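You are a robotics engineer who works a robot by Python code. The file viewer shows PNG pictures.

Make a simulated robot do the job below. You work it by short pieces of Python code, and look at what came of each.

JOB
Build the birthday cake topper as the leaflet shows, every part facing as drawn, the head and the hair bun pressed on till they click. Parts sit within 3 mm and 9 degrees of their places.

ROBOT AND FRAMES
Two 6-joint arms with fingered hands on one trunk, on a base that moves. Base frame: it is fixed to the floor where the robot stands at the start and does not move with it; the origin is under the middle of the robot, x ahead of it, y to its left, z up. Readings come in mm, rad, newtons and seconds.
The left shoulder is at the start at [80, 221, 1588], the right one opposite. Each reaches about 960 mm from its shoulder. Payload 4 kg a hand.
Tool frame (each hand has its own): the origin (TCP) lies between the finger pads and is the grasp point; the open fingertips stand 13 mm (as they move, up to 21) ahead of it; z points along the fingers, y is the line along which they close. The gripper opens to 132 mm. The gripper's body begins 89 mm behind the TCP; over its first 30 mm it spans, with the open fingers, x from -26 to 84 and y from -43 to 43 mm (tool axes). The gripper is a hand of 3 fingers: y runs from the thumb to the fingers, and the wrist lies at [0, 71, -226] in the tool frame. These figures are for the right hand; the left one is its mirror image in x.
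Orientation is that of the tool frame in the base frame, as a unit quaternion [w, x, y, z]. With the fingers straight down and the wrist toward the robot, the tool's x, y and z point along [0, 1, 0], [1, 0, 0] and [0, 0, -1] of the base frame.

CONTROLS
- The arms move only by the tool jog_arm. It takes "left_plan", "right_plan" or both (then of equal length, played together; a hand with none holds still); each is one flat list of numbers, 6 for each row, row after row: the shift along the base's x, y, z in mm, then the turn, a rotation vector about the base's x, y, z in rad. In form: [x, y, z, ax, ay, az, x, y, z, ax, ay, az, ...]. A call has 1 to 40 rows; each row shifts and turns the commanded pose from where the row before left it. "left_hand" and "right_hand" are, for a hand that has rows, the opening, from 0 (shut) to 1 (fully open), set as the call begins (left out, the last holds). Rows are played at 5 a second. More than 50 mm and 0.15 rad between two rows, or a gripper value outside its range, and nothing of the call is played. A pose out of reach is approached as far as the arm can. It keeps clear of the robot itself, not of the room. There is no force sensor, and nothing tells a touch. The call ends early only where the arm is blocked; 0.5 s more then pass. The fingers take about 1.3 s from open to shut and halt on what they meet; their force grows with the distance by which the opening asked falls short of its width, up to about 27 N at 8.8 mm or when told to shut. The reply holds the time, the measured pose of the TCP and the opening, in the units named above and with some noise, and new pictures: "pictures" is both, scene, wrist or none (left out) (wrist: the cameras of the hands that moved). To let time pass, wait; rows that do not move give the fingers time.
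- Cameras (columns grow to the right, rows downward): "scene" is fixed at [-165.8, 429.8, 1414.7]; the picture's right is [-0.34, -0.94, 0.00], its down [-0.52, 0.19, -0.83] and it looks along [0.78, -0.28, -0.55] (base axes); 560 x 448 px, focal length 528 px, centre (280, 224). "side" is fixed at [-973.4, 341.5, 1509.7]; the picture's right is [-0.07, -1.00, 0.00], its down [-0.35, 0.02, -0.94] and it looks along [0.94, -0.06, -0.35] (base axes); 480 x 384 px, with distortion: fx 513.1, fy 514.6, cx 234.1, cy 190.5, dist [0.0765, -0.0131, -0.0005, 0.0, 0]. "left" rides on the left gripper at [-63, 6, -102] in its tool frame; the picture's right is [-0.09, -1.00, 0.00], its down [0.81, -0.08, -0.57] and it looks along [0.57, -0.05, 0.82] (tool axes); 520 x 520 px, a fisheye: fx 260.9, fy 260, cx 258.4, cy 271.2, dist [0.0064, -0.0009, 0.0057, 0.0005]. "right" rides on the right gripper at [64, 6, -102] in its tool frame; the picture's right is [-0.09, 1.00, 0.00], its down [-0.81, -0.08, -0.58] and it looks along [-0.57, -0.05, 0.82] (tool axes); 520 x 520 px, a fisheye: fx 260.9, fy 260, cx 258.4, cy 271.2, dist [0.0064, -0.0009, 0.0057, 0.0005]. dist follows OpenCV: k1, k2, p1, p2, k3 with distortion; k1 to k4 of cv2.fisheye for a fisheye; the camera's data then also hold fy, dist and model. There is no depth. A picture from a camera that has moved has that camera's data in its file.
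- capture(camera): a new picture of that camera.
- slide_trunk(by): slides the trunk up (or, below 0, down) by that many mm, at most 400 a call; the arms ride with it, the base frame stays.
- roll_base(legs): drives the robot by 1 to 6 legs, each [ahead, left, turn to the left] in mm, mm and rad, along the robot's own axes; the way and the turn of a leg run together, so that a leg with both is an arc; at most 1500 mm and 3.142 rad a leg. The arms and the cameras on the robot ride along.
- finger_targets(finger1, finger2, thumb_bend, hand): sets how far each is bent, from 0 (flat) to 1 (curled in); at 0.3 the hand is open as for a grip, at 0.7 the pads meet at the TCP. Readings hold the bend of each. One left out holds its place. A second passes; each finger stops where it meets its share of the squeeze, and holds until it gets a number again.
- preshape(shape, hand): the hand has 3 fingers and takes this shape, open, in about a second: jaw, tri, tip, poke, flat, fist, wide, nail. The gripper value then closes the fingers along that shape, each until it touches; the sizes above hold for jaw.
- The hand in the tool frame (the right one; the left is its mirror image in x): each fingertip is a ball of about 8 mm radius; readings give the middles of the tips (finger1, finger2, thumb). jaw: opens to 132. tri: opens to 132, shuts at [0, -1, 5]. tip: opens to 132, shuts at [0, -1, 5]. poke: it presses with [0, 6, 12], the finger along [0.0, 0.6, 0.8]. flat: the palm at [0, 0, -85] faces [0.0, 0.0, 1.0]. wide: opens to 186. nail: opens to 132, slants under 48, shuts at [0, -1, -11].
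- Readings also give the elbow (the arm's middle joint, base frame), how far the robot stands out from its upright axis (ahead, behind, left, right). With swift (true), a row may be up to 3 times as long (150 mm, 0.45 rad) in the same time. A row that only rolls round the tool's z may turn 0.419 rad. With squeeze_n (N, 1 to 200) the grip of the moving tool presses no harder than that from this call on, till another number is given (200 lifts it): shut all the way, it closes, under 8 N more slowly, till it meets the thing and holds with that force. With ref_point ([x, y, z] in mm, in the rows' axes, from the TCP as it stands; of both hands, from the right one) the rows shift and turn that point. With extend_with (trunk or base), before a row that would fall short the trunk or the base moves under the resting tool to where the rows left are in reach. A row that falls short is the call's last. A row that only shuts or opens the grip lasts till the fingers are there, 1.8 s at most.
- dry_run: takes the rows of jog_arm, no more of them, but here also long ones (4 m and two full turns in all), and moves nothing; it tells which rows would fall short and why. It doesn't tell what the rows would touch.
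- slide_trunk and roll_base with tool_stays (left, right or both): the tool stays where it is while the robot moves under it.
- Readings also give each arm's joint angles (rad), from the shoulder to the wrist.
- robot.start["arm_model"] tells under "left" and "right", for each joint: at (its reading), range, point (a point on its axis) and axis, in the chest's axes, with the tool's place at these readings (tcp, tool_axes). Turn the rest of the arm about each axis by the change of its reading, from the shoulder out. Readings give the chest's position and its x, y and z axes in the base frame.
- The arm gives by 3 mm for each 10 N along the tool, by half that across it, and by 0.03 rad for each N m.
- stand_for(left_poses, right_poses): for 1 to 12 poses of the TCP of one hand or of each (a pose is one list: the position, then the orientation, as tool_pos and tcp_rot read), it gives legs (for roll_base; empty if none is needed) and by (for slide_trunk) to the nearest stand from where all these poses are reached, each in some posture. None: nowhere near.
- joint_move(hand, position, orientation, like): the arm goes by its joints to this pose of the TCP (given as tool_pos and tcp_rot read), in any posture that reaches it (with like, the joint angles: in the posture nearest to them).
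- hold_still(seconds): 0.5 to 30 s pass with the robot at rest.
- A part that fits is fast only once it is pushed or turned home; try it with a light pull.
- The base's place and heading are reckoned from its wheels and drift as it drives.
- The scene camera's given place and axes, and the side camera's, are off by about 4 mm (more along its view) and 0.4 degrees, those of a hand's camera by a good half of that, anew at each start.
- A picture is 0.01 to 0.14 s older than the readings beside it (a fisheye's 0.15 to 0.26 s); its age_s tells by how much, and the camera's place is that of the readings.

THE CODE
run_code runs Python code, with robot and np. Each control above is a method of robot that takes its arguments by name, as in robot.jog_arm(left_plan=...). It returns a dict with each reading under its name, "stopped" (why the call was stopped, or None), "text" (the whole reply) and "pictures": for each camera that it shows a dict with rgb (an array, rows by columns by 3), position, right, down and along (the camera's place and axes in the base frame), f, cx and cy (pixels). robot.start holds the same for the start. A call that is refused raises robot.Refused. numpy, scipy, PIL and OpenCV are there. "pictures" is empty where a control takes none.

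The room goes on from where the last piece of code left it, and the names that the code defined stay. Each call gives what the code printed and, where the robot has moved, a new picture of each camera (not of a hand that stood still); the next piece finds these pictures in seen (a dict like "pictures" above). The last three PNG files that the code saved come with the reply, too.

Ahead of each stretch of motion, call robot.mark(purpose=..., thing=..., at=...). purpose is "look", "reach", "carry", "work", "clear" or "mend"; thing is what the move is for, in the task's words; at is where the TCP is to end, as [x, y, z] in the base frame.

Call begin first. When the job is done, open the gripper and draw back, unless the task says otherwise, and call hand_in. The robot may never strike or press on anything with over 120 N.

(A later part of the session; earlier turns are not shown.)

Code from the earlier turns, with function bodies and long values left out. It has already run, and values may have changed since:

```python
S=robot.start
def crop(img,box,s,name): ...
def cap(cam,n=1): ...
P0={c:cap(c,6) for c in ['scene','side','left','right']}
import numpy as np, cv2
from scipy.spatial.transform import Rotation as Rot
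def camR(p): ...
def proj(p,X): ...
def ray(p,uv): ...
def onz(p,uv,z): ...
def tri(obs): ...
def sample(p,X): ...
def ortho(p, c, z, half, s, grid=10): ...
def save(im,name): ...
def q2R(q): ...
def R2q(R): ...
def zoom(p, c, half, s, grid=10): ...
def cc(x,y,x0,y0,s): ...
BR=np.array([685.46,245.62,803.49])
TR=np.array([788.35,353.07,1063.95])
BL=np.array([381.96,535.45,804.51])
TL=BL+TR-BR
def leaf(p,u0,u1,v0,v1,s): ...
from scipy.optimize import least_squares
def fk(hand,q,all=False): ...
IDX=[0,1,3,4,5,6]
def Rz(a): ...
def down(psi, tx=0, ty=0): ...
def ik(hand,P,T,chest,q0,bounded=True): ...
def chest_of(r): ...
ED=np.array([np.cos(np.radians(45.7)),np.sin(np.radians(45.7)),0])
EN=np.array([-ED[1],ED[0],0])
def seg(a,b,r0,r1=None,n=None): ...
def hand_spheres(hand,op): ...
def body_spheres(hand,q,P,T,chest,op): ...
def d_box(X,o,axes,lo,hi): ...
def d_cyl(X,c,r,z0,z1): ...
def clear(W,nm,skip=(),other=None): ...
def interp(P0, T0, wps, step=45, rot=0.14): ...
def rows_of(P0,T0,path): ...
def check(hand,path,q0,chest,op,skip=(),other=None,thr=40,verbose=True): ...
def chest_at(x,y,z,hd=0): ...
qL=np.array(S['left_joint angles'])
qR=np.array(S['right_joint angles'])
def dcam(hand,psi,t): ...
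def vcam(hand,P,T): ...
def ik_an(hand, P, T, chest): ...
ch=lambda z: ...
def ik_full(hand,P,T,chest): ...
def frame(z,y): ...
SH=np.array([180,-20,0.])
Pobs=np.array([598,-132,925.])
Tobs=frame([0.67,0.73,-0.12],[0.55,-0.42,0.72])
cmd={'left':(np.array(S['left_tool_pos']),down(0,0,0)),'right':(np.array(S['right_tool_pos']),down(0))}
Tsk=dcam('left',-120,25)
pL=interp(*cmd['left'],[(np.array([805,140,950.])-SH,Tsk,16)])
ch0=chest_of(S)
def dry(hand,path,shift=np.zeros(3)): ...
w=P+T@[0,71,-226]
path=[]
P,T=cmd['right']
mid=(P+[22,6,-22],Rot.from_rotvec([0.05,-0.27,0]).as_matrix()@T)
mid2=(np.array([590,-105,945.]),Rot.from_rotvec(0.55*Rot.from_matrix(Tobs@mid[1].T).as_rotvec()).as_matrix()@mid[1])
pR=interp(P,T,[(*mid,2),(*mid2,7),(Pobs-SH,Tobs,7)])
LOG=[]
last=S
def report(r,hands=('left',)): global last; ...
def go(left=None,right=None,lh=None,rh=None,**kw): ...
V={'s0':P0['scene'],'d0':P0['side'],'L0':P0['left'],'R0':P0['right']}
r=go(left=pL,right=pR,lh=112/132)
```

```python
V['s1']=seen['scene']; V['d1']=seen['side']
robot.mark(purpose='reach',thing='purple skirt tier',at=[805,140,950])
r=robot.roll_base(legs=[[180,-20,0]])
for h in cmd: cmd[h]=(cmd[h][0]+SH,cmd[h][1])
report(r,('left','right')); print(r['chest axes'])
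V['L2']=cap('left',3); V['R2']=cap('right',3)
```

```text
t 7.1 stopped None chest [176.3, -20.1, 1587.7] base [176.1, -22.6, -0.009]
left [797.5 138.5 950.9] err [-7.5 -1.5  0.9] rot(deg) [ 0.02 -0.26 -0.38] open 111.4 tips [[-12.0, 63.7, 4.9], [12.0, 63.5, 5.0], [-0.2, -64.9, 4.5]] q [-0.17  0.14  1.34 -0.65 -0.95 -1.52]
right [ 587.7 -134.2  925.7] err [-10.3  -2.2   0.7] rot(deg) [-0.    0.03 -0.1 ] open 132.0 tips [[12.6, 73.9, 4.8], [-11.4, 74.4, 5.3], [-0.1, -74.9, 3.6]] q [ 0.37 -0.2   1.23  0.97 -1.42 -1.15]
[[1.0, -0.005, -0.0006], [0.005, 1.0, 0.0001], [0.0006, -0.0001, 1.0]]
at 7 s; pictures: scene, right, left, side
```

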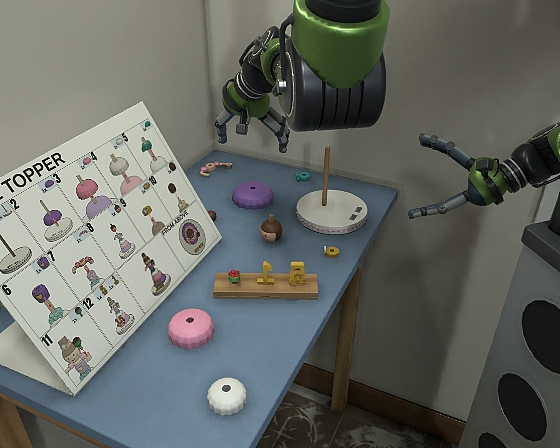

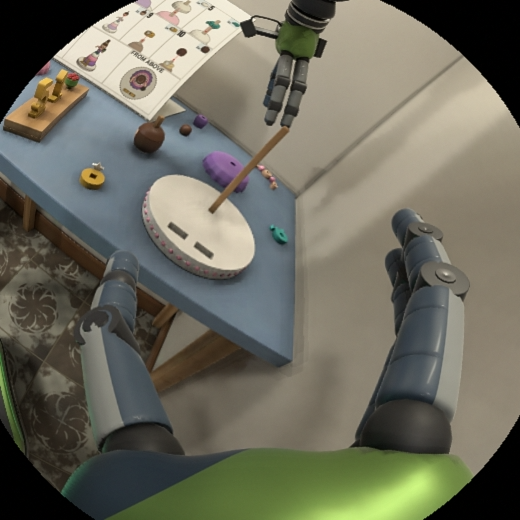

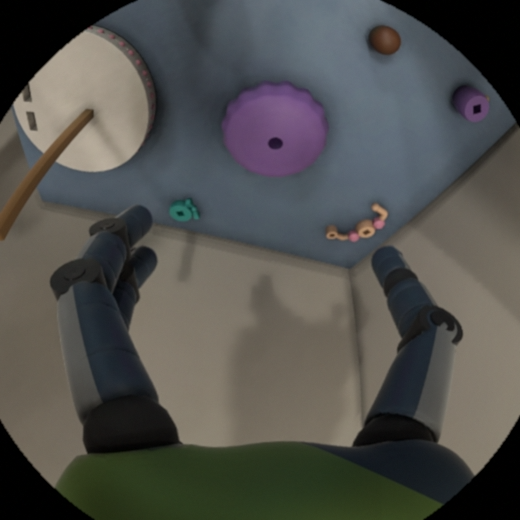

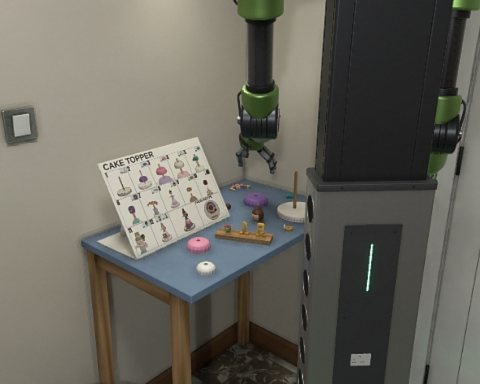

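```python
X0={'purple':[815,140,831],'pink':[455,356,828],'white':[322,336,822],'sash':[866,-6,813],'tiara':[573,55,808],'bodice':[822,315,828],'arms':[979,196,819],'hand':[967,152,820],
 'slot1':[649.7,-25.8,821],'slot2':[673.3,-50.1,821],'tip':[713,12,954],'FR':[747,-190,801],'BR':[1088,158,801],'leafBR':[685.5,245.6,803],'bun':[762,247,813],'peg':[655,150,861]}
def montage(items,half=12,s=8,cols=6,marks=None):
    tiles=[]
    for it in items:
        vn,name,uv=it[:3]
        c=np.round(uv); t=zoom(V[vn],c,half,s,0).copy(); n=t.shape[0]
        lo,hi=np.percentile(t,0.5),np.percentile(t,99.8); t=np.clip((t-lo*0.7)*(245/(hi-lo*0.7)),0,255).astype(np.uint8)
        for m,col in zip(it[2:],((255,255,0),(255,0,0),(0,255,255))):
            x,y=(np.array(m)-c)*s+(n-1)/2
            cv2.drawMarker(t,(int(round(x)),int(round(y))),col,cv2.MARKER_CROSS,9,1)
        cv2.putText(t,'%s %s %d,%d'%(vn,name,c[0],c[1]),(2,12),0,0.42,(255,255,255),1); cv2.rectangle(t,(0,0),(n-1,n-1),(0,0,0),1)
        tiles.append(t)
    while len(tiles)%cols: tiles.append(np.zeros_like(tiles[0]))
    return np.vstack([np.hstack(tiles[i:i+cols]) for i in range(0,len(tiles),cols)])
def visible(p,uv):
    h,w=p['rgb'].shape[:2]
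    if not(2<uv[0]<w-3 and 2<uv[1]<h-3): return False
    if p.get('model')=='fisheye': return np.hypot(uv[0]-258.4,uv[1]-271.2)<290
    return True
for fn,vs in (('a.png',['L0','L1','L2']),('b.png',['R0','R1','R2']),('c.png',['s0','d0'])):
    items=[(v,k,proj(V[v],x)) for v in vs for k,x in X0.items() if visible(V[v],proj(V[v],x))]
    save(montage(items,cols=7),fn)
```

```text
at 7 s; pictures: a.png, b.png, c.png
```

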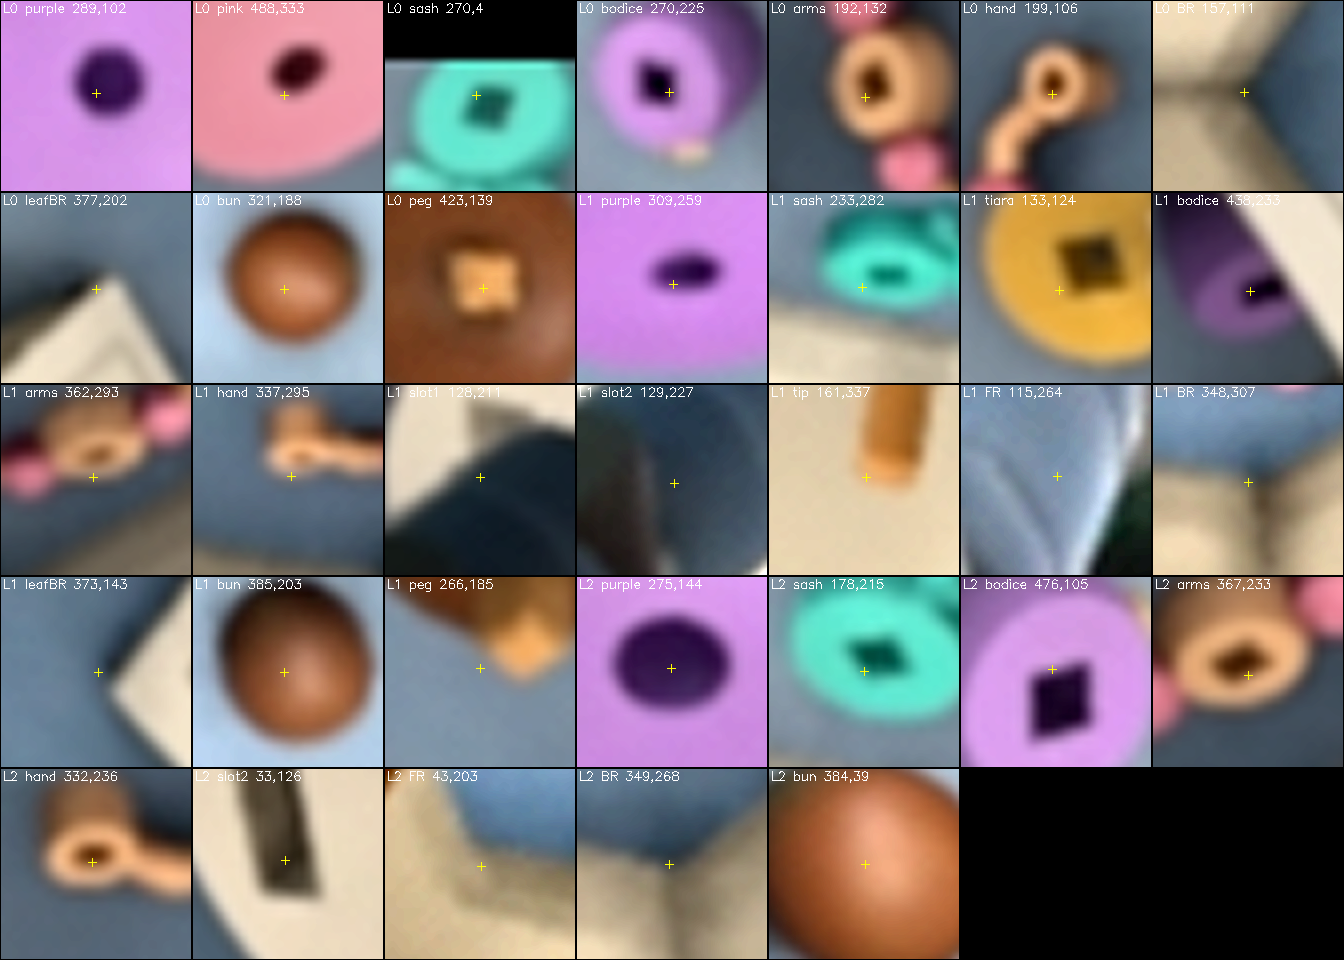

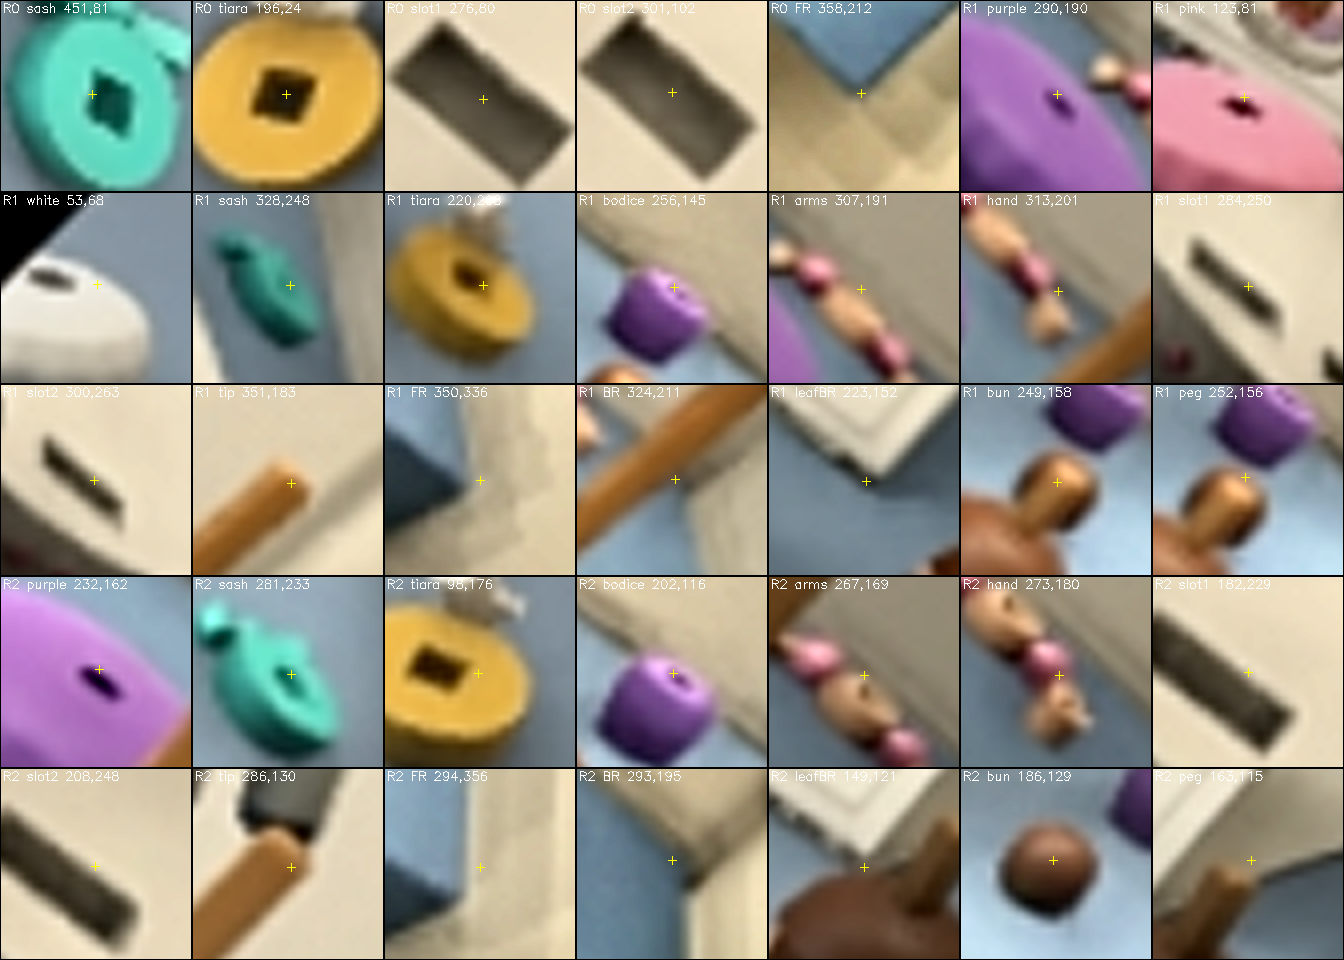

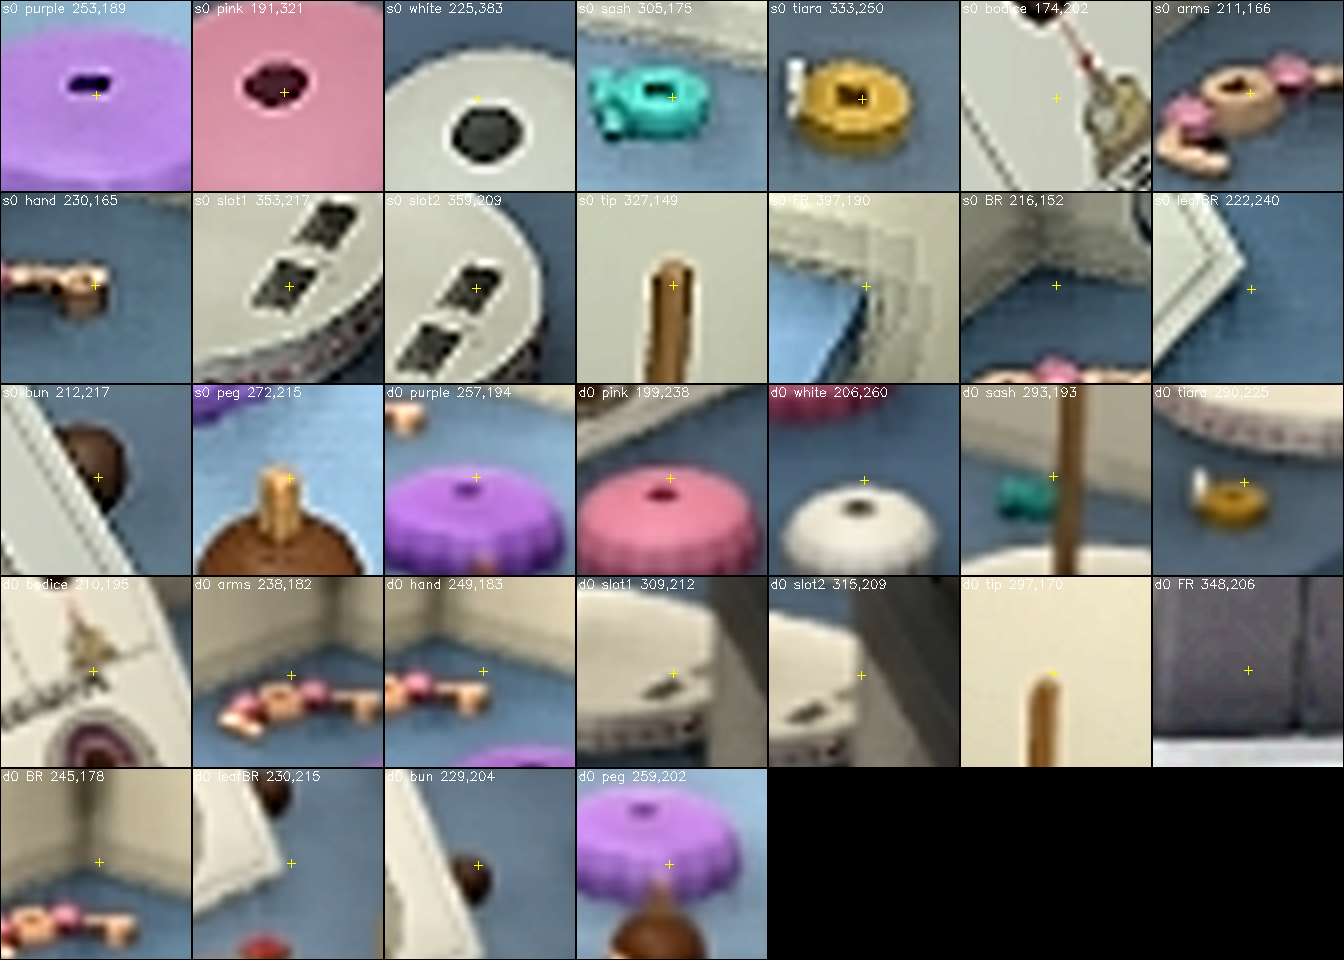

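```python
OBS={}
def pk(v,name,c,xy,w=0.5,half=12,s=8):
    n=2*half*s; OBS[(v,name)]=(np.array(c)+((np.array(xy)%n)-(n-1)/2)/s,w)
for a in [('L0','purple',(289,102),(109,81),.3),('L0','pink',(488,333),(298,69),.3),('L0','sash',(270,4),(488,106),.3),('L0','bodice',(270,225),(657,84),.3),('L0','arms',(192,132),(875,84),.3),('L0','hand',(199,106),(1053,82),.3),('L0','BR',(157,111),(1240,90),1),
('L0','leafBR',(377,202),(114,271),.7),('L0','bun',(321,188),(294,276),.5),('L0','peg',(423,139),(485,282),.4),('L1','purple',(309,259),(686,271),.3),('L1','sash',(233,282),(887,274),.3),('L1','tiara',(133,124),(1092,264),.3),('L1','bodice',(438,233),(1265,290),.7),
('L1','arms',(362,293),(97,454),.4),('L1','hand',(337,295),(299,454),.4),('L1','tip',(161,337),(886,474),.7),('L1','BR',(348,307),(1264,474),1),('L1','leafBR',(373,143),(109,690),.7),('L1','bun',(385,203),(296,661),.5),('L1','peg',(266,185),(523,650),.7),
('L2','purple',(275,144),(671,663),.3),('L2','sash',(178,215),(878,657),.3),('L2','bodice',(476,105),(1061,701),.3),('L2','arms',(367,233),(1241,662),.3),('L2','hand',(332,236),(92,855),.3),('L2','FR',(43,203),(478,843),1.2),('L2','BR',(349,268),(676,868),1),
('R0','sash',(451,81),(109,103),.3),('R0','tiara',(196,24),(284,95),.3),('R0','slot1',(276,80),(482,104.5),.3),('R0','slot2',(301,102),(669,98),.3),('R0','FR',(358,212),(861,95),.5),
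('R1','purple',(290,190),(1062,106),.3),('R1','pink',(123,81),(1243,107),.3),('R1','white',(53,68),(52,278),.3),('R1','tiara',(220,208),(470,276),.3),('R1','bodice',(256,145),(673,290),.6),('R1','slot1',(284,250),(1235,284),.3),('R1','slot2',(300,263),(83,482),.3),('R1','tip',(351,183),(295,476),.5),('R1','FR',(350,336),(470,488),.6),('R1','leafBR',(223,152),(881,481),.7),
('R2','purple',(232,162),(101,684),.3),('R2','sash',(281,233),(292,679),.4),('R2','tiara',(98,176),(439,669),.3),('R2','bodice',(202,116),(680,681),.4),('R2','arms',(267,169),(865,692),.5),('R2','tip',(286,130),(291,845),.7),('R2','FR',(294,356),(465,900),.6),('R2','BR',(293,195),(685,880),1),('R2','leafBR',(149,121),(863,859),.7),('R2','bun',(186,129),(1049,868),.5),('R2','peg',(163,115),(1236,874),.7),
('s0','purple',(253,189),(89,84),.3),('s0','pink',(191,321),(276,85),.3),('s0','white',(225,383),(487,133),.3),('s0','sash',(305,175),(658,90),.3),('s0','tiara',(333,250),(852,96),.3),('s0','arms',(211,166),(1234,85),.4),('s0','hand',(230,165),(83,277),.5),('s0','slot1',(353,217),(285,286),.3),('s0','slot2',(359,209),(471,289),.3),('s0','tip',(327,149),(673,264),.5),('s0','FR',(397,190),(866,286),.7),('s0','BR',(216,152),(1040,262),.8),('s0','leafBR',(222,240),(1246,263),.7),('s0','peg',(272,215),(281,472),.5),
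('d0','purple',(257,194),(467,490),.3),('d0','pink',(199,238),(662,494),.3),('d0','white',(206,260),(857,507),.3),('d0','tiara',(290,225),(1235,495),.4),('d0','slot1',(309,212),(661,689),.4),('d0','tip',(297,170),(1046,680),.5),('d0','leafBR',(230,215),(285,872),.8),('d0','BR',(245,178),(88,872),1)]: pk(*a)
ba=r'''
FRAME_A={'L0','R0','L1','R1'}
CAL={k:np.zeros(6) for k in 'LRsd'}; CAL['A']=np.zeros(3); VN={}
def corr(v,cal=None,vn=None,p=None):
    cal=cal or CAL; vn=VN if vn is None else vn
    p=dict(V[v] if p is None else p); c=cal[v[0]]; M=camR(p)
    pos=p['position']+c[:3]@M; M=Rot.from_rotvec(np.radians(c[3:])).as_matrix()@M
    if v in vn:
        n=vn[v]; pos=pos+n[:3]; M=M@Rot.from_rotvec(np.radians(n[3:])).as_matrix().T
    if v in FRAME_A or v[0] in 'sd':
        a=cal['A']; Q=Rz(a[2]); o=np.array([700,0,0.]); pos=Q@(pos-o)+o+[a[0],a[1],0]; M=M@Q.T
    p['position']=pos; p['right'],p['down'],p['along']=M; return p
def bundle(sp=0.3,sr=0.06,extra=None,show=1.0):
    names=sorted({n for v,n in OBS}); views=sorted({v for v,n in OBS}); hv=[v for v in views if v[0] in 'LR']
    by={v:[(names.index(n),uv,w) for (vv,n),(uv,w) in OBS.items() if vv==v] for v in views}
    def un(x):
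        cal={k:x[6*i:6*i+6] for i,k in enumerate('LRsd')}; cal['A']=x[24:27]
        vn={v:x[27+6*i:33+6*i] for i,v in enumerate(hv)}
        return cal,vn,x[27+6*len(hv):].reshape(-1,3)
    def f(x):
        cal,vn,X=un(x); r=[]
        for v in views:
            i=[b[0] for b in by[v]]; uv=np.array([b[1] for b in by[v]]); w=np.array([b[2] for b in by[v]])
            r.append(((proj(corr(v,cal,vn),X[i])-uv)/w[:,None]).ravel())
        for k in 'LR': r.append(cal[k]/[2.2,2.2,3,.25,.25,.25])
        for k in 'sd': r.append(cal[k]/[4,4,8,.4,.4,.4])
        r.append(cal['A']/[6,6,.6])
        for v in hv: r.append(vn[v]/[sp,sp,sp,sr,sr,sr])
        r.append((X-np.array([X0[n] for n in names])).ravel()/30)
        if extra: r.append(np.array(extra({n:X[i] for i,n in enumerate(names)})))
        return np.concatenate(r)
    x0=np.r_[np.concatenate([CAL[k] for k in 'LRsdA']),np.concatenate([VN.get(v,np.zeros(6)) for v in hv]),np.array([X0[n] for n in names],float).ravel()]
    s=least_squares(f,x0,loss='soft_l1',f_scale=2,x_scale='jac')
    cal,vn,X=un(s.x); sd_=np.sqrt(np.diag(np.linalg.inv(s.jac.T@s.jac))); cs,vs,Xs=un(sd_)
    CAL.update(cal); VN.update(vn)
    for k in 'LRsdA': print(k,cal[k],'+-',cs[k])
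    for i,n in enumerate(names): X0[n]=X[i]; print('%-8s'%n,X[i],'+-',Xs[i])
    print('view noise',{v:np.round(vn[v],2).tolist() for v in hv[-4:]})
    e={k:proj(corr(k[0]),X0[k[1]])-uv for k,(uv,w) in OBS.items()}
    print('rms %.2f'%np.sqrt(np.mean([d@d/2 for d in e.values()])),{k:np.round(d,1).tolist() for k,d in e.items() if np.abs(d).max()>show})
'''
open('ba.py','w').write(ba); exec(ba)
ex1=lambda X:[(X['slot1'][2]-X['slot2'][2])/.1,(X['FR'][2]-X['BR'][2])/.3]
bundle(extra=ex1)
```

```text
L [-4.27  0.36 -1.81  0.14 -0.03 -0.  ] +- [0.69 0.71 0.71 0.1  0.11 0.11]
R [-0.11  0.17 -1.32  0.18  0.08  0.09] +- [0.99 0.87 0.78 0.13 0.11 0.11]
s [-0.04  4.49  5.04 -0.07 -0.15  0.27] +- [2.21 2.37 2.52 0.13 0.12 0.15]
d [ 0.96  0.2   2.45 -0.13 -0.14  0.09] +- [3.4  3.33 5.33 0.11 0.11 0.21]
A [-4.96 -1.75 -0.1 ] +- [0.6  0.65 0.11]
BR       [1096.74  155.2   797.53] +- [2.52 1.2  1.19]
FR       [ 742.27 -194.41  797.55] +- [1.18 1.15 1.16]
arms     [984.07 192.73 812.12] +- [1.67 0.65 1.54]
bodice   [826.61 317.07 823.63] +- [0.96 0.95 1.46]
bun      [760.96 245.15 808.84] +- [0.96 0.82 1.35]
hand     [976.02 147.59 811.23] +- [2.   0.67 1.79]
leafBR   [682.09 241.34 804.51] +- [0.96 0.91 1.27]
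peg      [652.42 147.56 856.88] +- [0.69 0.84 0.99]
pink     [450.32 352.52 825.21] +- [1.18 1.19 1.03]
purple   [814.47 135.85 827.55] +- [0.68 0.58 1.  ]
sash     [864.72  -8.21 810.94] +- [0.87 0.75 1.01]
slot1    [643.42 -27.69 818.8 ] +- [0.8  0.95 0.79]
slot2    [667.03 -52.48 818.8 ] +- [0.82 0.95 0.79]
tiara    [566.14  54.12 807.19] +- [0.72 0.97 0.69]
tip      [706.7    9.39 955.8 ] +- [1.01 0.85 0.77]
white    [307.22 332.4  820.63] +- [1.29 1.52 1.04]
view noise {'L2': [-0.01, -0.0, -0.26, 0.01, 0.03, 0.02], 'R0': [-0.2, 0.15, -0.07, 0.03, 0.06, 0.0], 'R1': [0.1, -0.24, 0.16, 0.01, -0.04, -0.04], 'R2': [0.03, 0.01, -0.11, -0.01, 0.03, -0.02]}
rms 0.21 {('R2', 'BR'): [0.1, -1.2]}
at 7 s; pictures: none, as the robot has not moved
```

```python
RD={'L0':S,'R0':S,'L1':LOG[0],'R1':LOG[0],'L2':LOG[1],'R2':LOG[1]}
for v,r in RD.items():
    h='left' if v[0]=='L' else 'right'; T=q2R(r[h+'_tcp_rot']); p=V[v]
    print(v,T.T@(p['position']-np.array(r[h+'_tool_pos'])),(camR(p)@T).ravel()*100)
def overlay(p,c,half,s,curves,grid=10,gain=1.0):
    im=np.clip(zoom(p,c,half,s,grid)*float(gain),0,255).astype(np.uint8); n=im.shape[0]
    for k,X in enumerate(curves):
        uv=(proj(p,np.array(X,float).reshape(-1,3))-np.array(c))*s+(n-1)/2
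        for x,y in uv:
            if abs(x)<1e4 and abs(y)<1e4: cv2.circle(im,(int(round(x*4)),int(round(y*4))),5,[(255,255,0),(255,60,60),(0,255,255),(0,255,0)][k%4],-1,cv2.LINE_AA,2)
    return im
def circ(c,r,n=48):
    a=np.arange(n)*2*np.pi/n; return np.array(c,float)+np.c_[r*np.cos(a),r*np.sin(a),0*a]
def ball(p,c,r,n=32):
    c=np.array(c,float); d=c-p['position']; D=np.linalg.norm(d); d/=D; e1=np.cross(d,[0.1,0.2,1]); e1/=np.linalg.norm(e1); e2=np.cross(d,e1)
    a=np.arange(n)*2*np.pi/n; rr=r*np.sqrt(1-r*r/D/D); return c-d*r*r/D+rr*(np.cos(a)[:,None]*e1+np.sin(a)[:,None]*e2)
def tipsW(r,h): return np.array(r[h+'_fingertips'])@q2R(r[h+'_tcp_rot']).T+np.array(r[h+'_tool_pos'])
p=corr('L2'); tw=tipsW(RD['L2'],'left')
save(np.hstack([overlay(p,(135,245),50,7,[ball(p,t,8) for t in tw],gain=2),overlay(p,(395,270),50,7,[ball(p,t,8) for t in tw],gain=2)]),'a.png')
c=X0['purple']
save(overlay(p,(275,130),70,8,[circ(c,6),circ([c[0],c[1],797.5],44),circ([c[0],c[1],807],44)],gain=1.5),'b.png')
p=corr('R2'); save(zoom(p,(225,180),105,5.5,10),'c.png')
```

```text
L0 [ -63.91    4.14 -101.23] [ -9.1  -99.59  -0.11  81.47  -7.38 -57.51  57.26  -5.32  81.8 ]
R0 [  64.3     5.41 -101.52] [ -9.35  99.56  -0.04 -81.41  -7.66 -57.55 -57.31  -5.35  81.78]
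L1 [ -63.24    4.99 -101.29] [ -9.15 -99.59  -0.01  81.45  -7.47 -57.54  57.3   -5.28  81.79]
R1 [  63.32    3.98 -102.24] [ -9.23  99.57  -0.08 -81.45  -7.6  -57.53 -57.28  -5.25  81.81]
L2 [ -62.88    5.64 -100.91] [ -9.43 -99.55   0.05  81.52  -7.76 -57.4   57.14  -5.37  81.9 ]
R2 [  63.57    4.69 -102.36] [ -9.24  99.57   0.04 -81.46  -7.53 -57.51 -57.27  -5.34  81.81]
at 7 s; pictures: a.png, b.png, c.png
```

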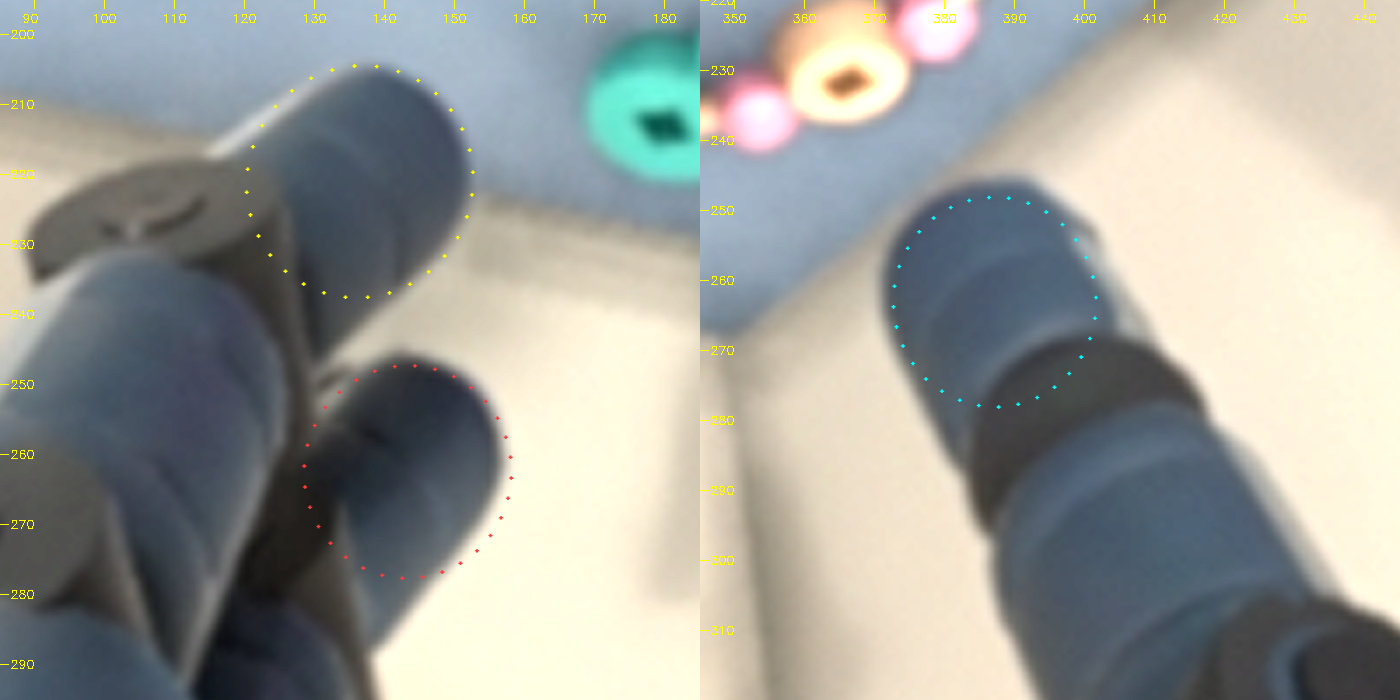

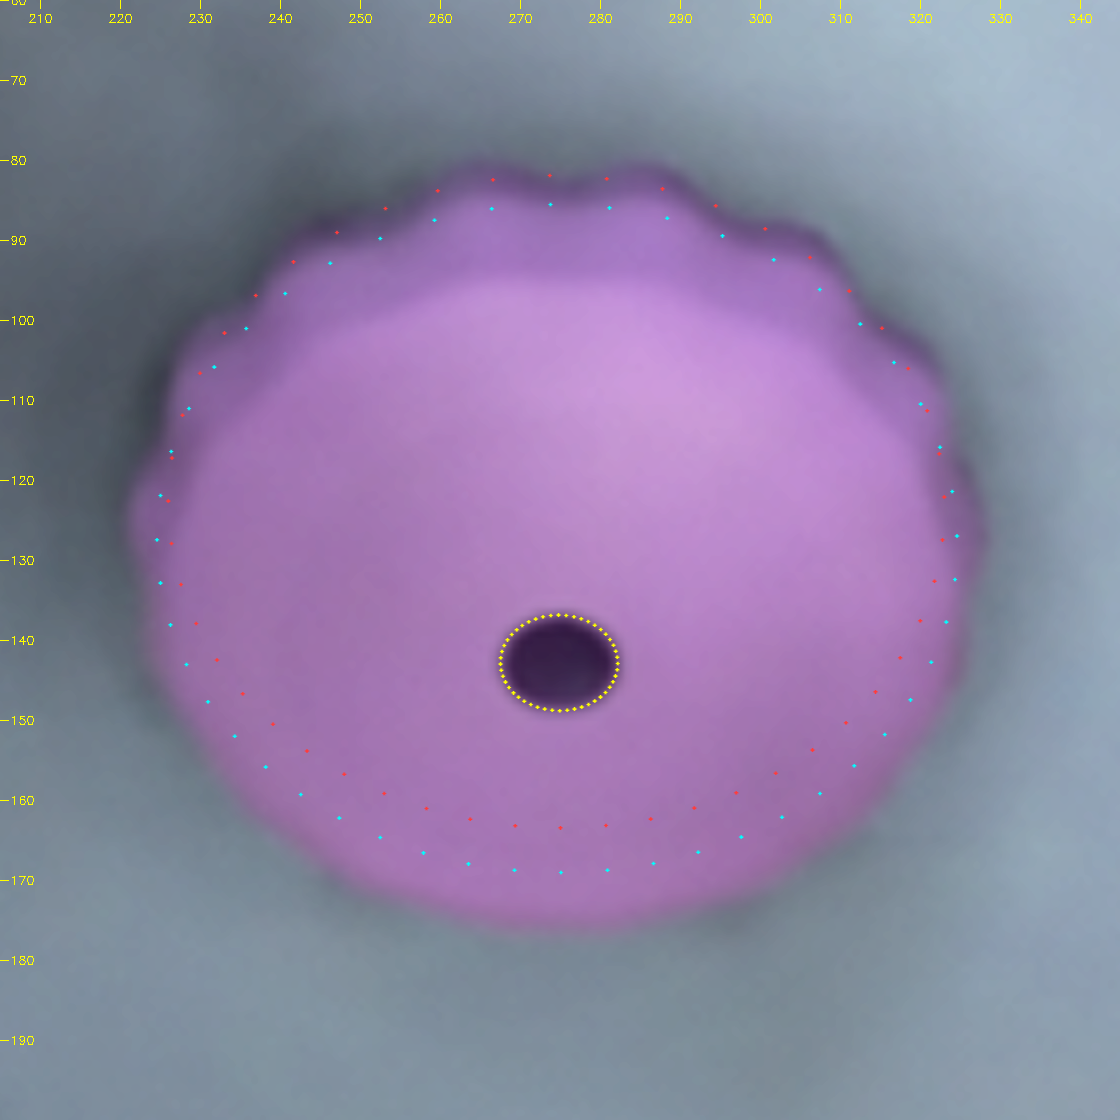

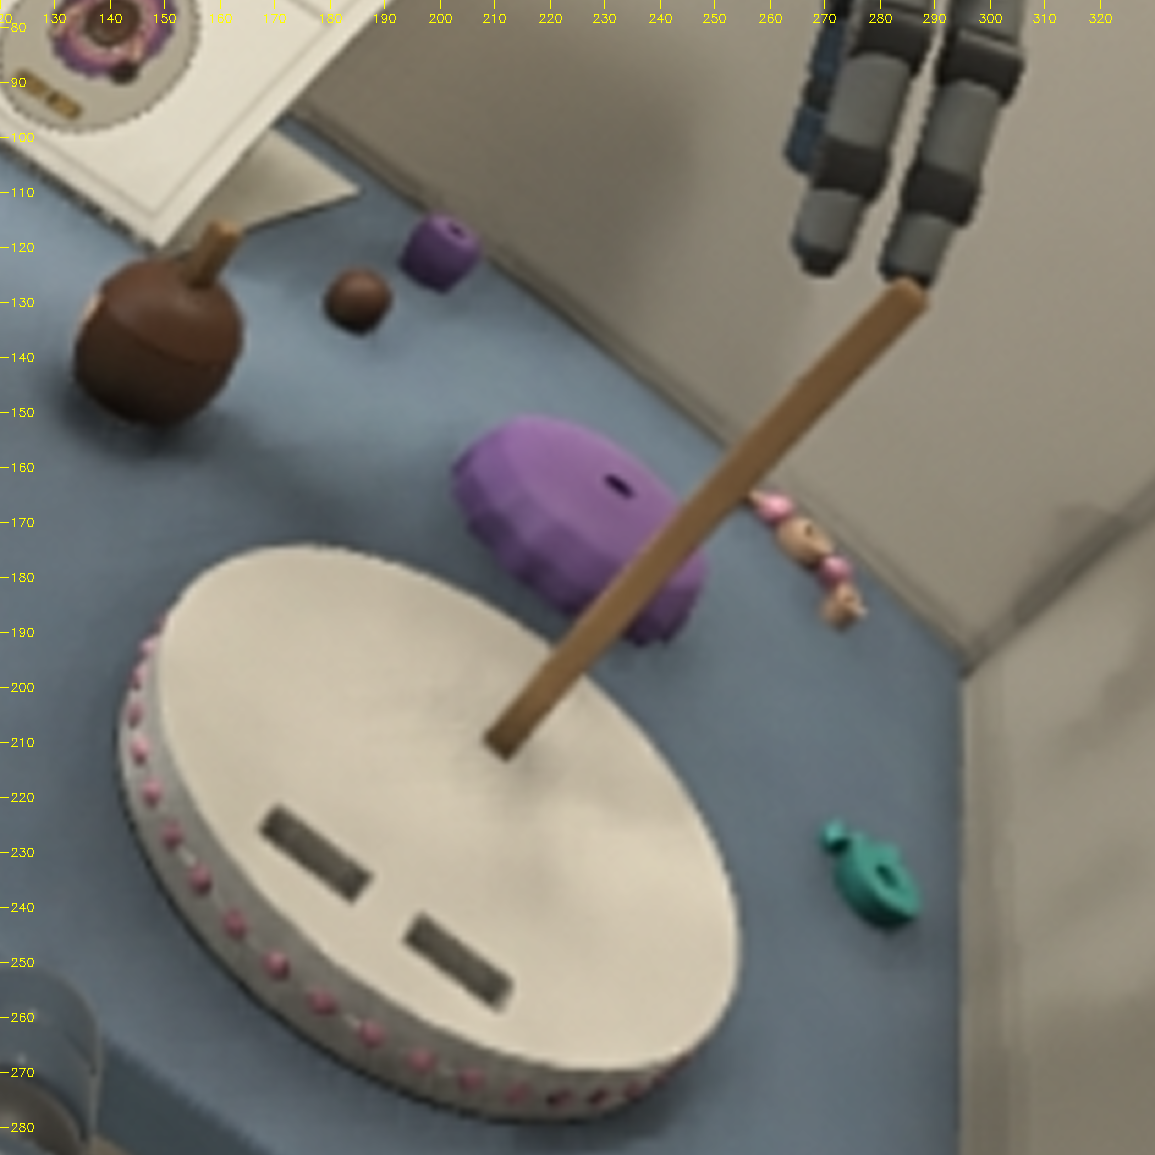

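```python
ed=r'''
from scipy.ndimage import map_coordinates, gaussian_filter1d
def find_edges(p,uv,nrm,rng=2.5,minmag=4):
    t=np.arange(-rng-1.5,rng+1.51,0.25); img=p['rgb'].astype(float)
    tg=np.c_[-nrm[:,1],nrm[:,0]]; prof=0
    for o in (-0.7,0,0.7):
        pts=uv[:,None,:]+t[None,:,None]*nrm[:,None,:]+o*tg[:,None,:]
        prof=prof+np.stack([map_coordinates(img[...,c],[pts[...,1],pts[...,0]],order=1,mode='nearest') for c in range(3)],-1)/3
    g=np.linalg.norm(gaussian_filter1d(prof,2.2,axis=1,order=1),axis=2)*4
    out=np.zeros_like(uv); ok=np.zeros(len(uv),bool)
    for i in range(len(uv)):
        gi=g[i]; k=6+np.argmax(gi[6:-6])
        if k in (6,len(t)-7) or gi[k]<minmag or not visible(p,uv[i]): continue
        d=0.5*(gi[k-1]-gi[k+1])/(gi[k-1]-2*gi[k]+gi[k+1]-1e-9)
        out[i]=uv[i]+(t[k]+0.25*d)*nrm[i]; ok[i]=True
    return out,ok
def fit_edges(model,x0,prior,rngs=(3,2,1.5),minmag=4,verbose=True):
    # model(x) -> list of (camera, points, tangents)
    x=np.array(x0,float); prior=np.array(prior,float)
    for rg in rngs:
        E=[]
        for p,X,Tn in model(x):
            uv=proj(p,X); t=proj(p,X+0.05*Tn)-uv; t/=np.linalg.norm(t,axis=1)[:,None]+1e-12; n=np.c_[-t[:,1],t[:,0]]
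            e,ok=find_edges(p,uv,n,rg,minmag); E.append((e,n,ok))
        def f(y): return np.concatenate([(((proj(p,X)-e)*n).sum(1))[ok]/0.3 for (p,X,_),(e,n,ok) in zip(model(y),E)]+[(y-x0)/prior])
        s=least_squares(f,x,loss='cauchy',f_scale=1.5); x=s.x
    if verbose:
        r=f(x)[:-len(x)]*0.3
        print('fit',x,'+-',np.sqrt(np.diag(np.linalg.inv(s.jac.T@s.jac))),'n',[int(o.sum()) for _,_,o in E],'mad %.2f'%np.median(np.abs(r)))
    return x
def m_circ(c,r,n=48,a0=0,a1=360):
    a=np.radians(np.linspace(a0,a1,n,endpoint=(a1-a0)<360)); return np.array(c,float)+np.c_[r*np.cos(a),r*np.sin(a),0*a],np.c_[-np.sin(a),np.cos(a),0*a]
def m_rect(c,a,b,yaw,n=5,fr=0.65,sides=(0,1,2,3)):
    # half sizes a along yaw, b across
    Q=Rz(yaw); t=np.linspace(-fr,fr,n); X=[];Tn=[]
    for k,(o,d) in enumerate((([a,0,0],[0,b,0]),([0,b,0],[a,0,0]),([-a,0,0],[0,b,0]),([0,-b,0],[a,0,0]))):
        if k in sides: X.append(np.array(o)+t[:,None]*np.array(d)); Tn.append(np.tile(np.array(d)/np.linalg.norm(d),(n,1)))
    return np.vstack(X)@Q.T+np.array(c),np.vstack(Tn)@Q.T
def m_post(p,c,a,yaw,z0,z1,n=20,lean=(0,0)):
    cs=np.array([[a,a,0],[-a,a,0],[-a,-a,0],[a,-a,0]])@Rz(yaw).T+[c[0],c[1],0]
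    d=cs[:,:2]-p['position'][:2]; m=d.mean(0); s=(m[0]*d[:,1]-m[1]*d[:,0])/np.linalg.norm(d,axis=1)
    z=np.linspace(z0,z1,n); X=[cs[i]+np.c_[lean[0]*(z-950)/100,lean[1]*(z-950)/100,z] for i in (s.argmin(),s.argmax())]
    return np.vstack(X),np.tile([0,0,1.],(2*n,1))
def m_ball(p,c,r,n=32):
    X=ball(p,c,r,n); return X,np.roll(X,-1,0)-np.roll(X,1,0)
'''
open('ed.py','w').write(ed); exec(ed)
C={v:corr(v) for v in V}
def mod(x):
    out=[]
    for v in ('R0','R2','L2','R1'):
        for sg in (1,-1):
            out.append((C[v],*m_rect(np.array([x[0],x[1],x[2]])+Rz(x[3])@[0,sg*x[4],0],x[5],x[6],x[3])))
    return out
xs=fit_edges(mod,[655.2,-40.1,818.8,43.6,17,4.8,10.4],[3,3,3,5,3,2,2])
def mod(x): return [(C[v],*m_circ(x[:3],x[3],90)) for v in ('R0','R2','L2','L1','L0','R1')]
xp=fit_edges(mod,[694.5,-3,818.8,75],[3,3,3,3])
for vs in (('R0','R1','R2','L1','L2'),('R0','R1','R2'),('L1','L2','R2'),('L1','L2')):
    def mod(x): return [(C[v],*m_post(C[v],x[:2],x[2],xs[3],828,945)) for v in vs]
    xq=fit_edges(mod,[706.7,9.4,3.5],[3,3,1])
print(Rz(-xs[3])@np.r_[xq[:2]-xp[:2],0],Rz(-xs[3])@np.r_[xs[:2]-xp[:2],0])
for nm,vs,yw in (('sash',('R0','L2','L0'),80),('bodice',('L2','L0'),110),('tiara',('R0','L1','R2'),70),('arms',('L0','L2'),20)):
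    def mod(x): return [(C[v],*m_rect(x[:3],x[4],x[4],x[3],4,.55)) for v in vs]
    print(nm,end=' '); fit_edges(mod,[*X0[nm],yw,3.8],[2,2,2,30,1],rngs=(2,2,1.5,1.5))
```

```text
fit [654.72 -40.21 819.12  43.4   17.07   5.25  11.43] +- [0.11 0.08 0.1  0.28 0.06 0.09 0.06] n [20, 20, 20, 20, 7, 20, 20, 20] mad 0.20
fit [693.91  -3.09 819.27  75.06] +- [0.05 0.04 0.05 0.03] n [76, 88, 59, 81, 35, 89] mad 0.17
fit [706.9    9.07   3.82] +- [0.04 0.05 0.02] n [38, 36, 39, 40, 39] mad 0.16
fit [706.34   8.59   3.83] +- [0.27 0.2  0.03] n [38, 37, 39] mad 0.10
fit [706.82   9.38   3.81] +- [0.04 0.07 0.03] n [40, 39, 39] mad 0.14
fit [706.76   9.6    3.8 ] +- [0.04 0.1  0.03] n [40, 39] mad 0.08
[18.06  0.39  0.  ] [-53.98  -0.05   0.  ]
sash fit [864.72  -7.92 811.25  75.89   4.06] +- [0.22 0.14 0.22 3.19 0.09] n [16, 16, 16] mad 0.18
bodice fit [826.2  316.44 824.47  96.95   3.91] +- [0.47 0.53 0.79 2.82 0.08] n [16, 16] mad 0.13
tiara fit [566.02  54.03 807.28  63.86   3.68] +- [0.08 0.08 0.11 2.26 0.06] n [16, 16, 16] mad 0.12
arms fit [984.86 192.52 811.71  27.16   4.01] +- [0.75 0.16 0.63 4.02 0.11] n [16, 16] mad 0.09
at 7 s; pictures: none, as the robot has not moved
```

```python
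ZT=797.5; BR=BR+[-4,-3,0]; TR=TR+[-4,-3,0]; BL=BL+[-4,-3,0]; TL=TL+[-4,-3,0]
N_EDGE=np.dot(X0['FR'],EN); V_FRONT=np.dot(X0['FR'],ED); V_BACK=np.dot(X0['BR'],ED)-1; print(N_EDGE,V_FRONT,V_BACK)
CYL={'plate':((693.9,-3.1),76,797.5,819.2),'post':((706.8,9.3),5,819,956),'purple':((814.5,135.9),46,797,828),'pink':((450.3,352.5),37,797,826),'white':((307.2,332.4),28,797,821),
 'sash':((864.7,-8),17,797,812),'bodice':((826.4,316.7),14,797,825),'arms':((980,187),45,797,815),'head':((652.4,147.6),21,797,857),'tiara':((566,54),15,797,814),
 'bun':((761,245),12,797,821),'bouquet':((531,257),11,797,842),'one':((511,207),15,797,860),'five':((491,152),15,797,860)}
MS={'left':[],'right':[]}
def addmount(h,r,p):
    T=q2R(r[h+'_tcp_rot']); MS[h].append((T.T@(p['position']-np.array(r[h+'_tool_pos'])),camR(p)@T))
for v,r in RD.items(): addmount('left' if v[0]=='L' else 'right',r,V[v])
def mount(h):
    U,_,Wt=np.linalg.svd(np.mean([m[1] for m in MS[h]],0)); return np.mean([m[0] for m in MS[h]],0),U@Wt
MT={h:mount(h) for h in MS}
def tcp_of(p,h='left'):
    U,_,Wt=np.linalg.svd(camR(p).T@MT[h][1]); T=U@Wt; return p['position']-T@MT[h][0],T
def snap(name,n=2,r=None):
    h='left' if name[0]=='L' else 'right'
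    V[name]=cap(h,n); RD[name]=last; addmount(h,last,V[name]); P,T=tcp_of(V[name],h)
    print(name,'tcp by camera',P,'reading',last[h+'_tool_pos'],'vs cmd',P-cmd[h][0],np.degrees(Rot.from_matrix(T@cmd[h][1].T).as_rotvec()))
    return P,T
def chk(hand,path,op,skip=(),thr=30,dz=0):
    oh='right' if hand=='left' else 'left'; ch=chest_of(last)
    other=body_spheres(oh,np.array(last[oh+'_joint angles']),np.array(last[oh+'_tool_pos']),q2R(last[oh+'_tcp_rot']),ch,last[oh+'_opening'])[0]
    check(hand,path,np.array(last[hand+'_joint angles']),(ch[0]+[3.5,0,-3+dz],ch[1]),op,skip,other,thr)
    print('   dry:',dry(hand,path))
for h,v in (('left','L2'),('right','R2')): cmd[h]=tcp_of(V[v],h)
G=np.array([814.5,135.9,ZT+15.0])-4.7*Tsk[:,2]
path=interp(*cmd['left'],[(G+[0,0,45],Tsk,3),(G+[0,0,12],Tsk,1),(G,Tsk,1)])
chk('left',path,112,skip=('purple',))
```

```text
-667.0223442243771 379.27400128293567 876.0541956481064
left rows 5 ikerr 0.0 q_end [-0.17  0.5   0.35 -1.23 -0.55 -0.76] margin [1.7  1.33 0.31 1.64 1.13 1.56] maxstep 0.29
    ['table 2 tip@4']
   dry: every row is in reach
at 7 s; pictures: scene, side
```

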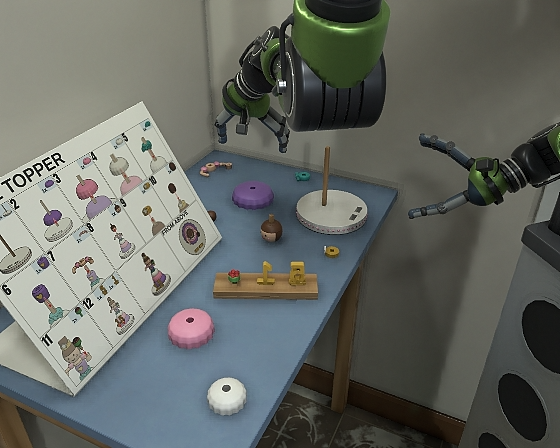

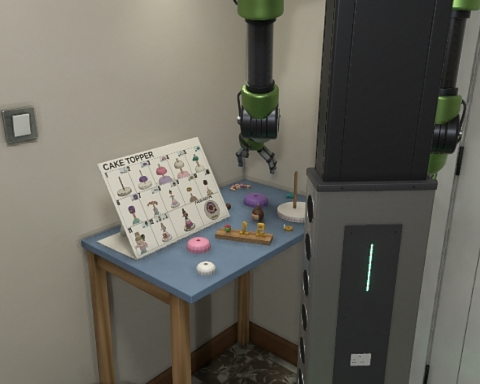

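```python
G=G+[0,0,0.5]
robot.mark(purpose='reach',thing='purple skirt tier',at=G.tolist())
r=go(left=interp(*cmd['left'],[(G+[0,0,45],Tsk,3),(G+[0,0,12],Tsk,1),(G,Tsk,1)]))
snap('L3'); V['R3']=cap('right',2); print(V['R3']['position'],V['R2']['position'],r['right_tool_pos'])
p=corr('L3'); c=X0['purple']
save(overlay(p,(260,250),150,3.6,[circ(c,6),circ([c[0],c[1],ZT],45.5)],20,1.4),'a.png')
p=corr('R3'); save(overlay(p,proj(p,c),60,8,[circ(c,6),circ([c[0],c[1],ZT],45.5)]+[ball(p,t,8) for t in tipsW(r,'left')],10,1.2),'b.png')
```

```text
t 8.6 stopped None chest [177.8, -20.9, 1586.7] base [176.2, -22.5, -0.009]
left [816.9 136.7 818.7] err [ 4.12 -0.19  1.44] rot(deg) [-0.61  0.05  0.07] open 110.5 tips [[-11.8, 62.7, 4.9], [12.0, 63.5, 5.0], [-0.2, -64.9, 4.5]] q [-0.16  0.57  0.22 -1.32 -0.52 -0.64]
L3 tcp by camera [816.69 136.07 817.74] reading [816.9, 136.7, 818.7] vs cmd [ 3.91 -0.82  0.48] [-0.77 -0.01  0.09]
[ 491.7 -175.7  984.5] [ 491.3 -175.8  985. ] [588.0, -134.1, 925.2]
at 9 s; pictures: scene, left, side, a.png, b.png
```

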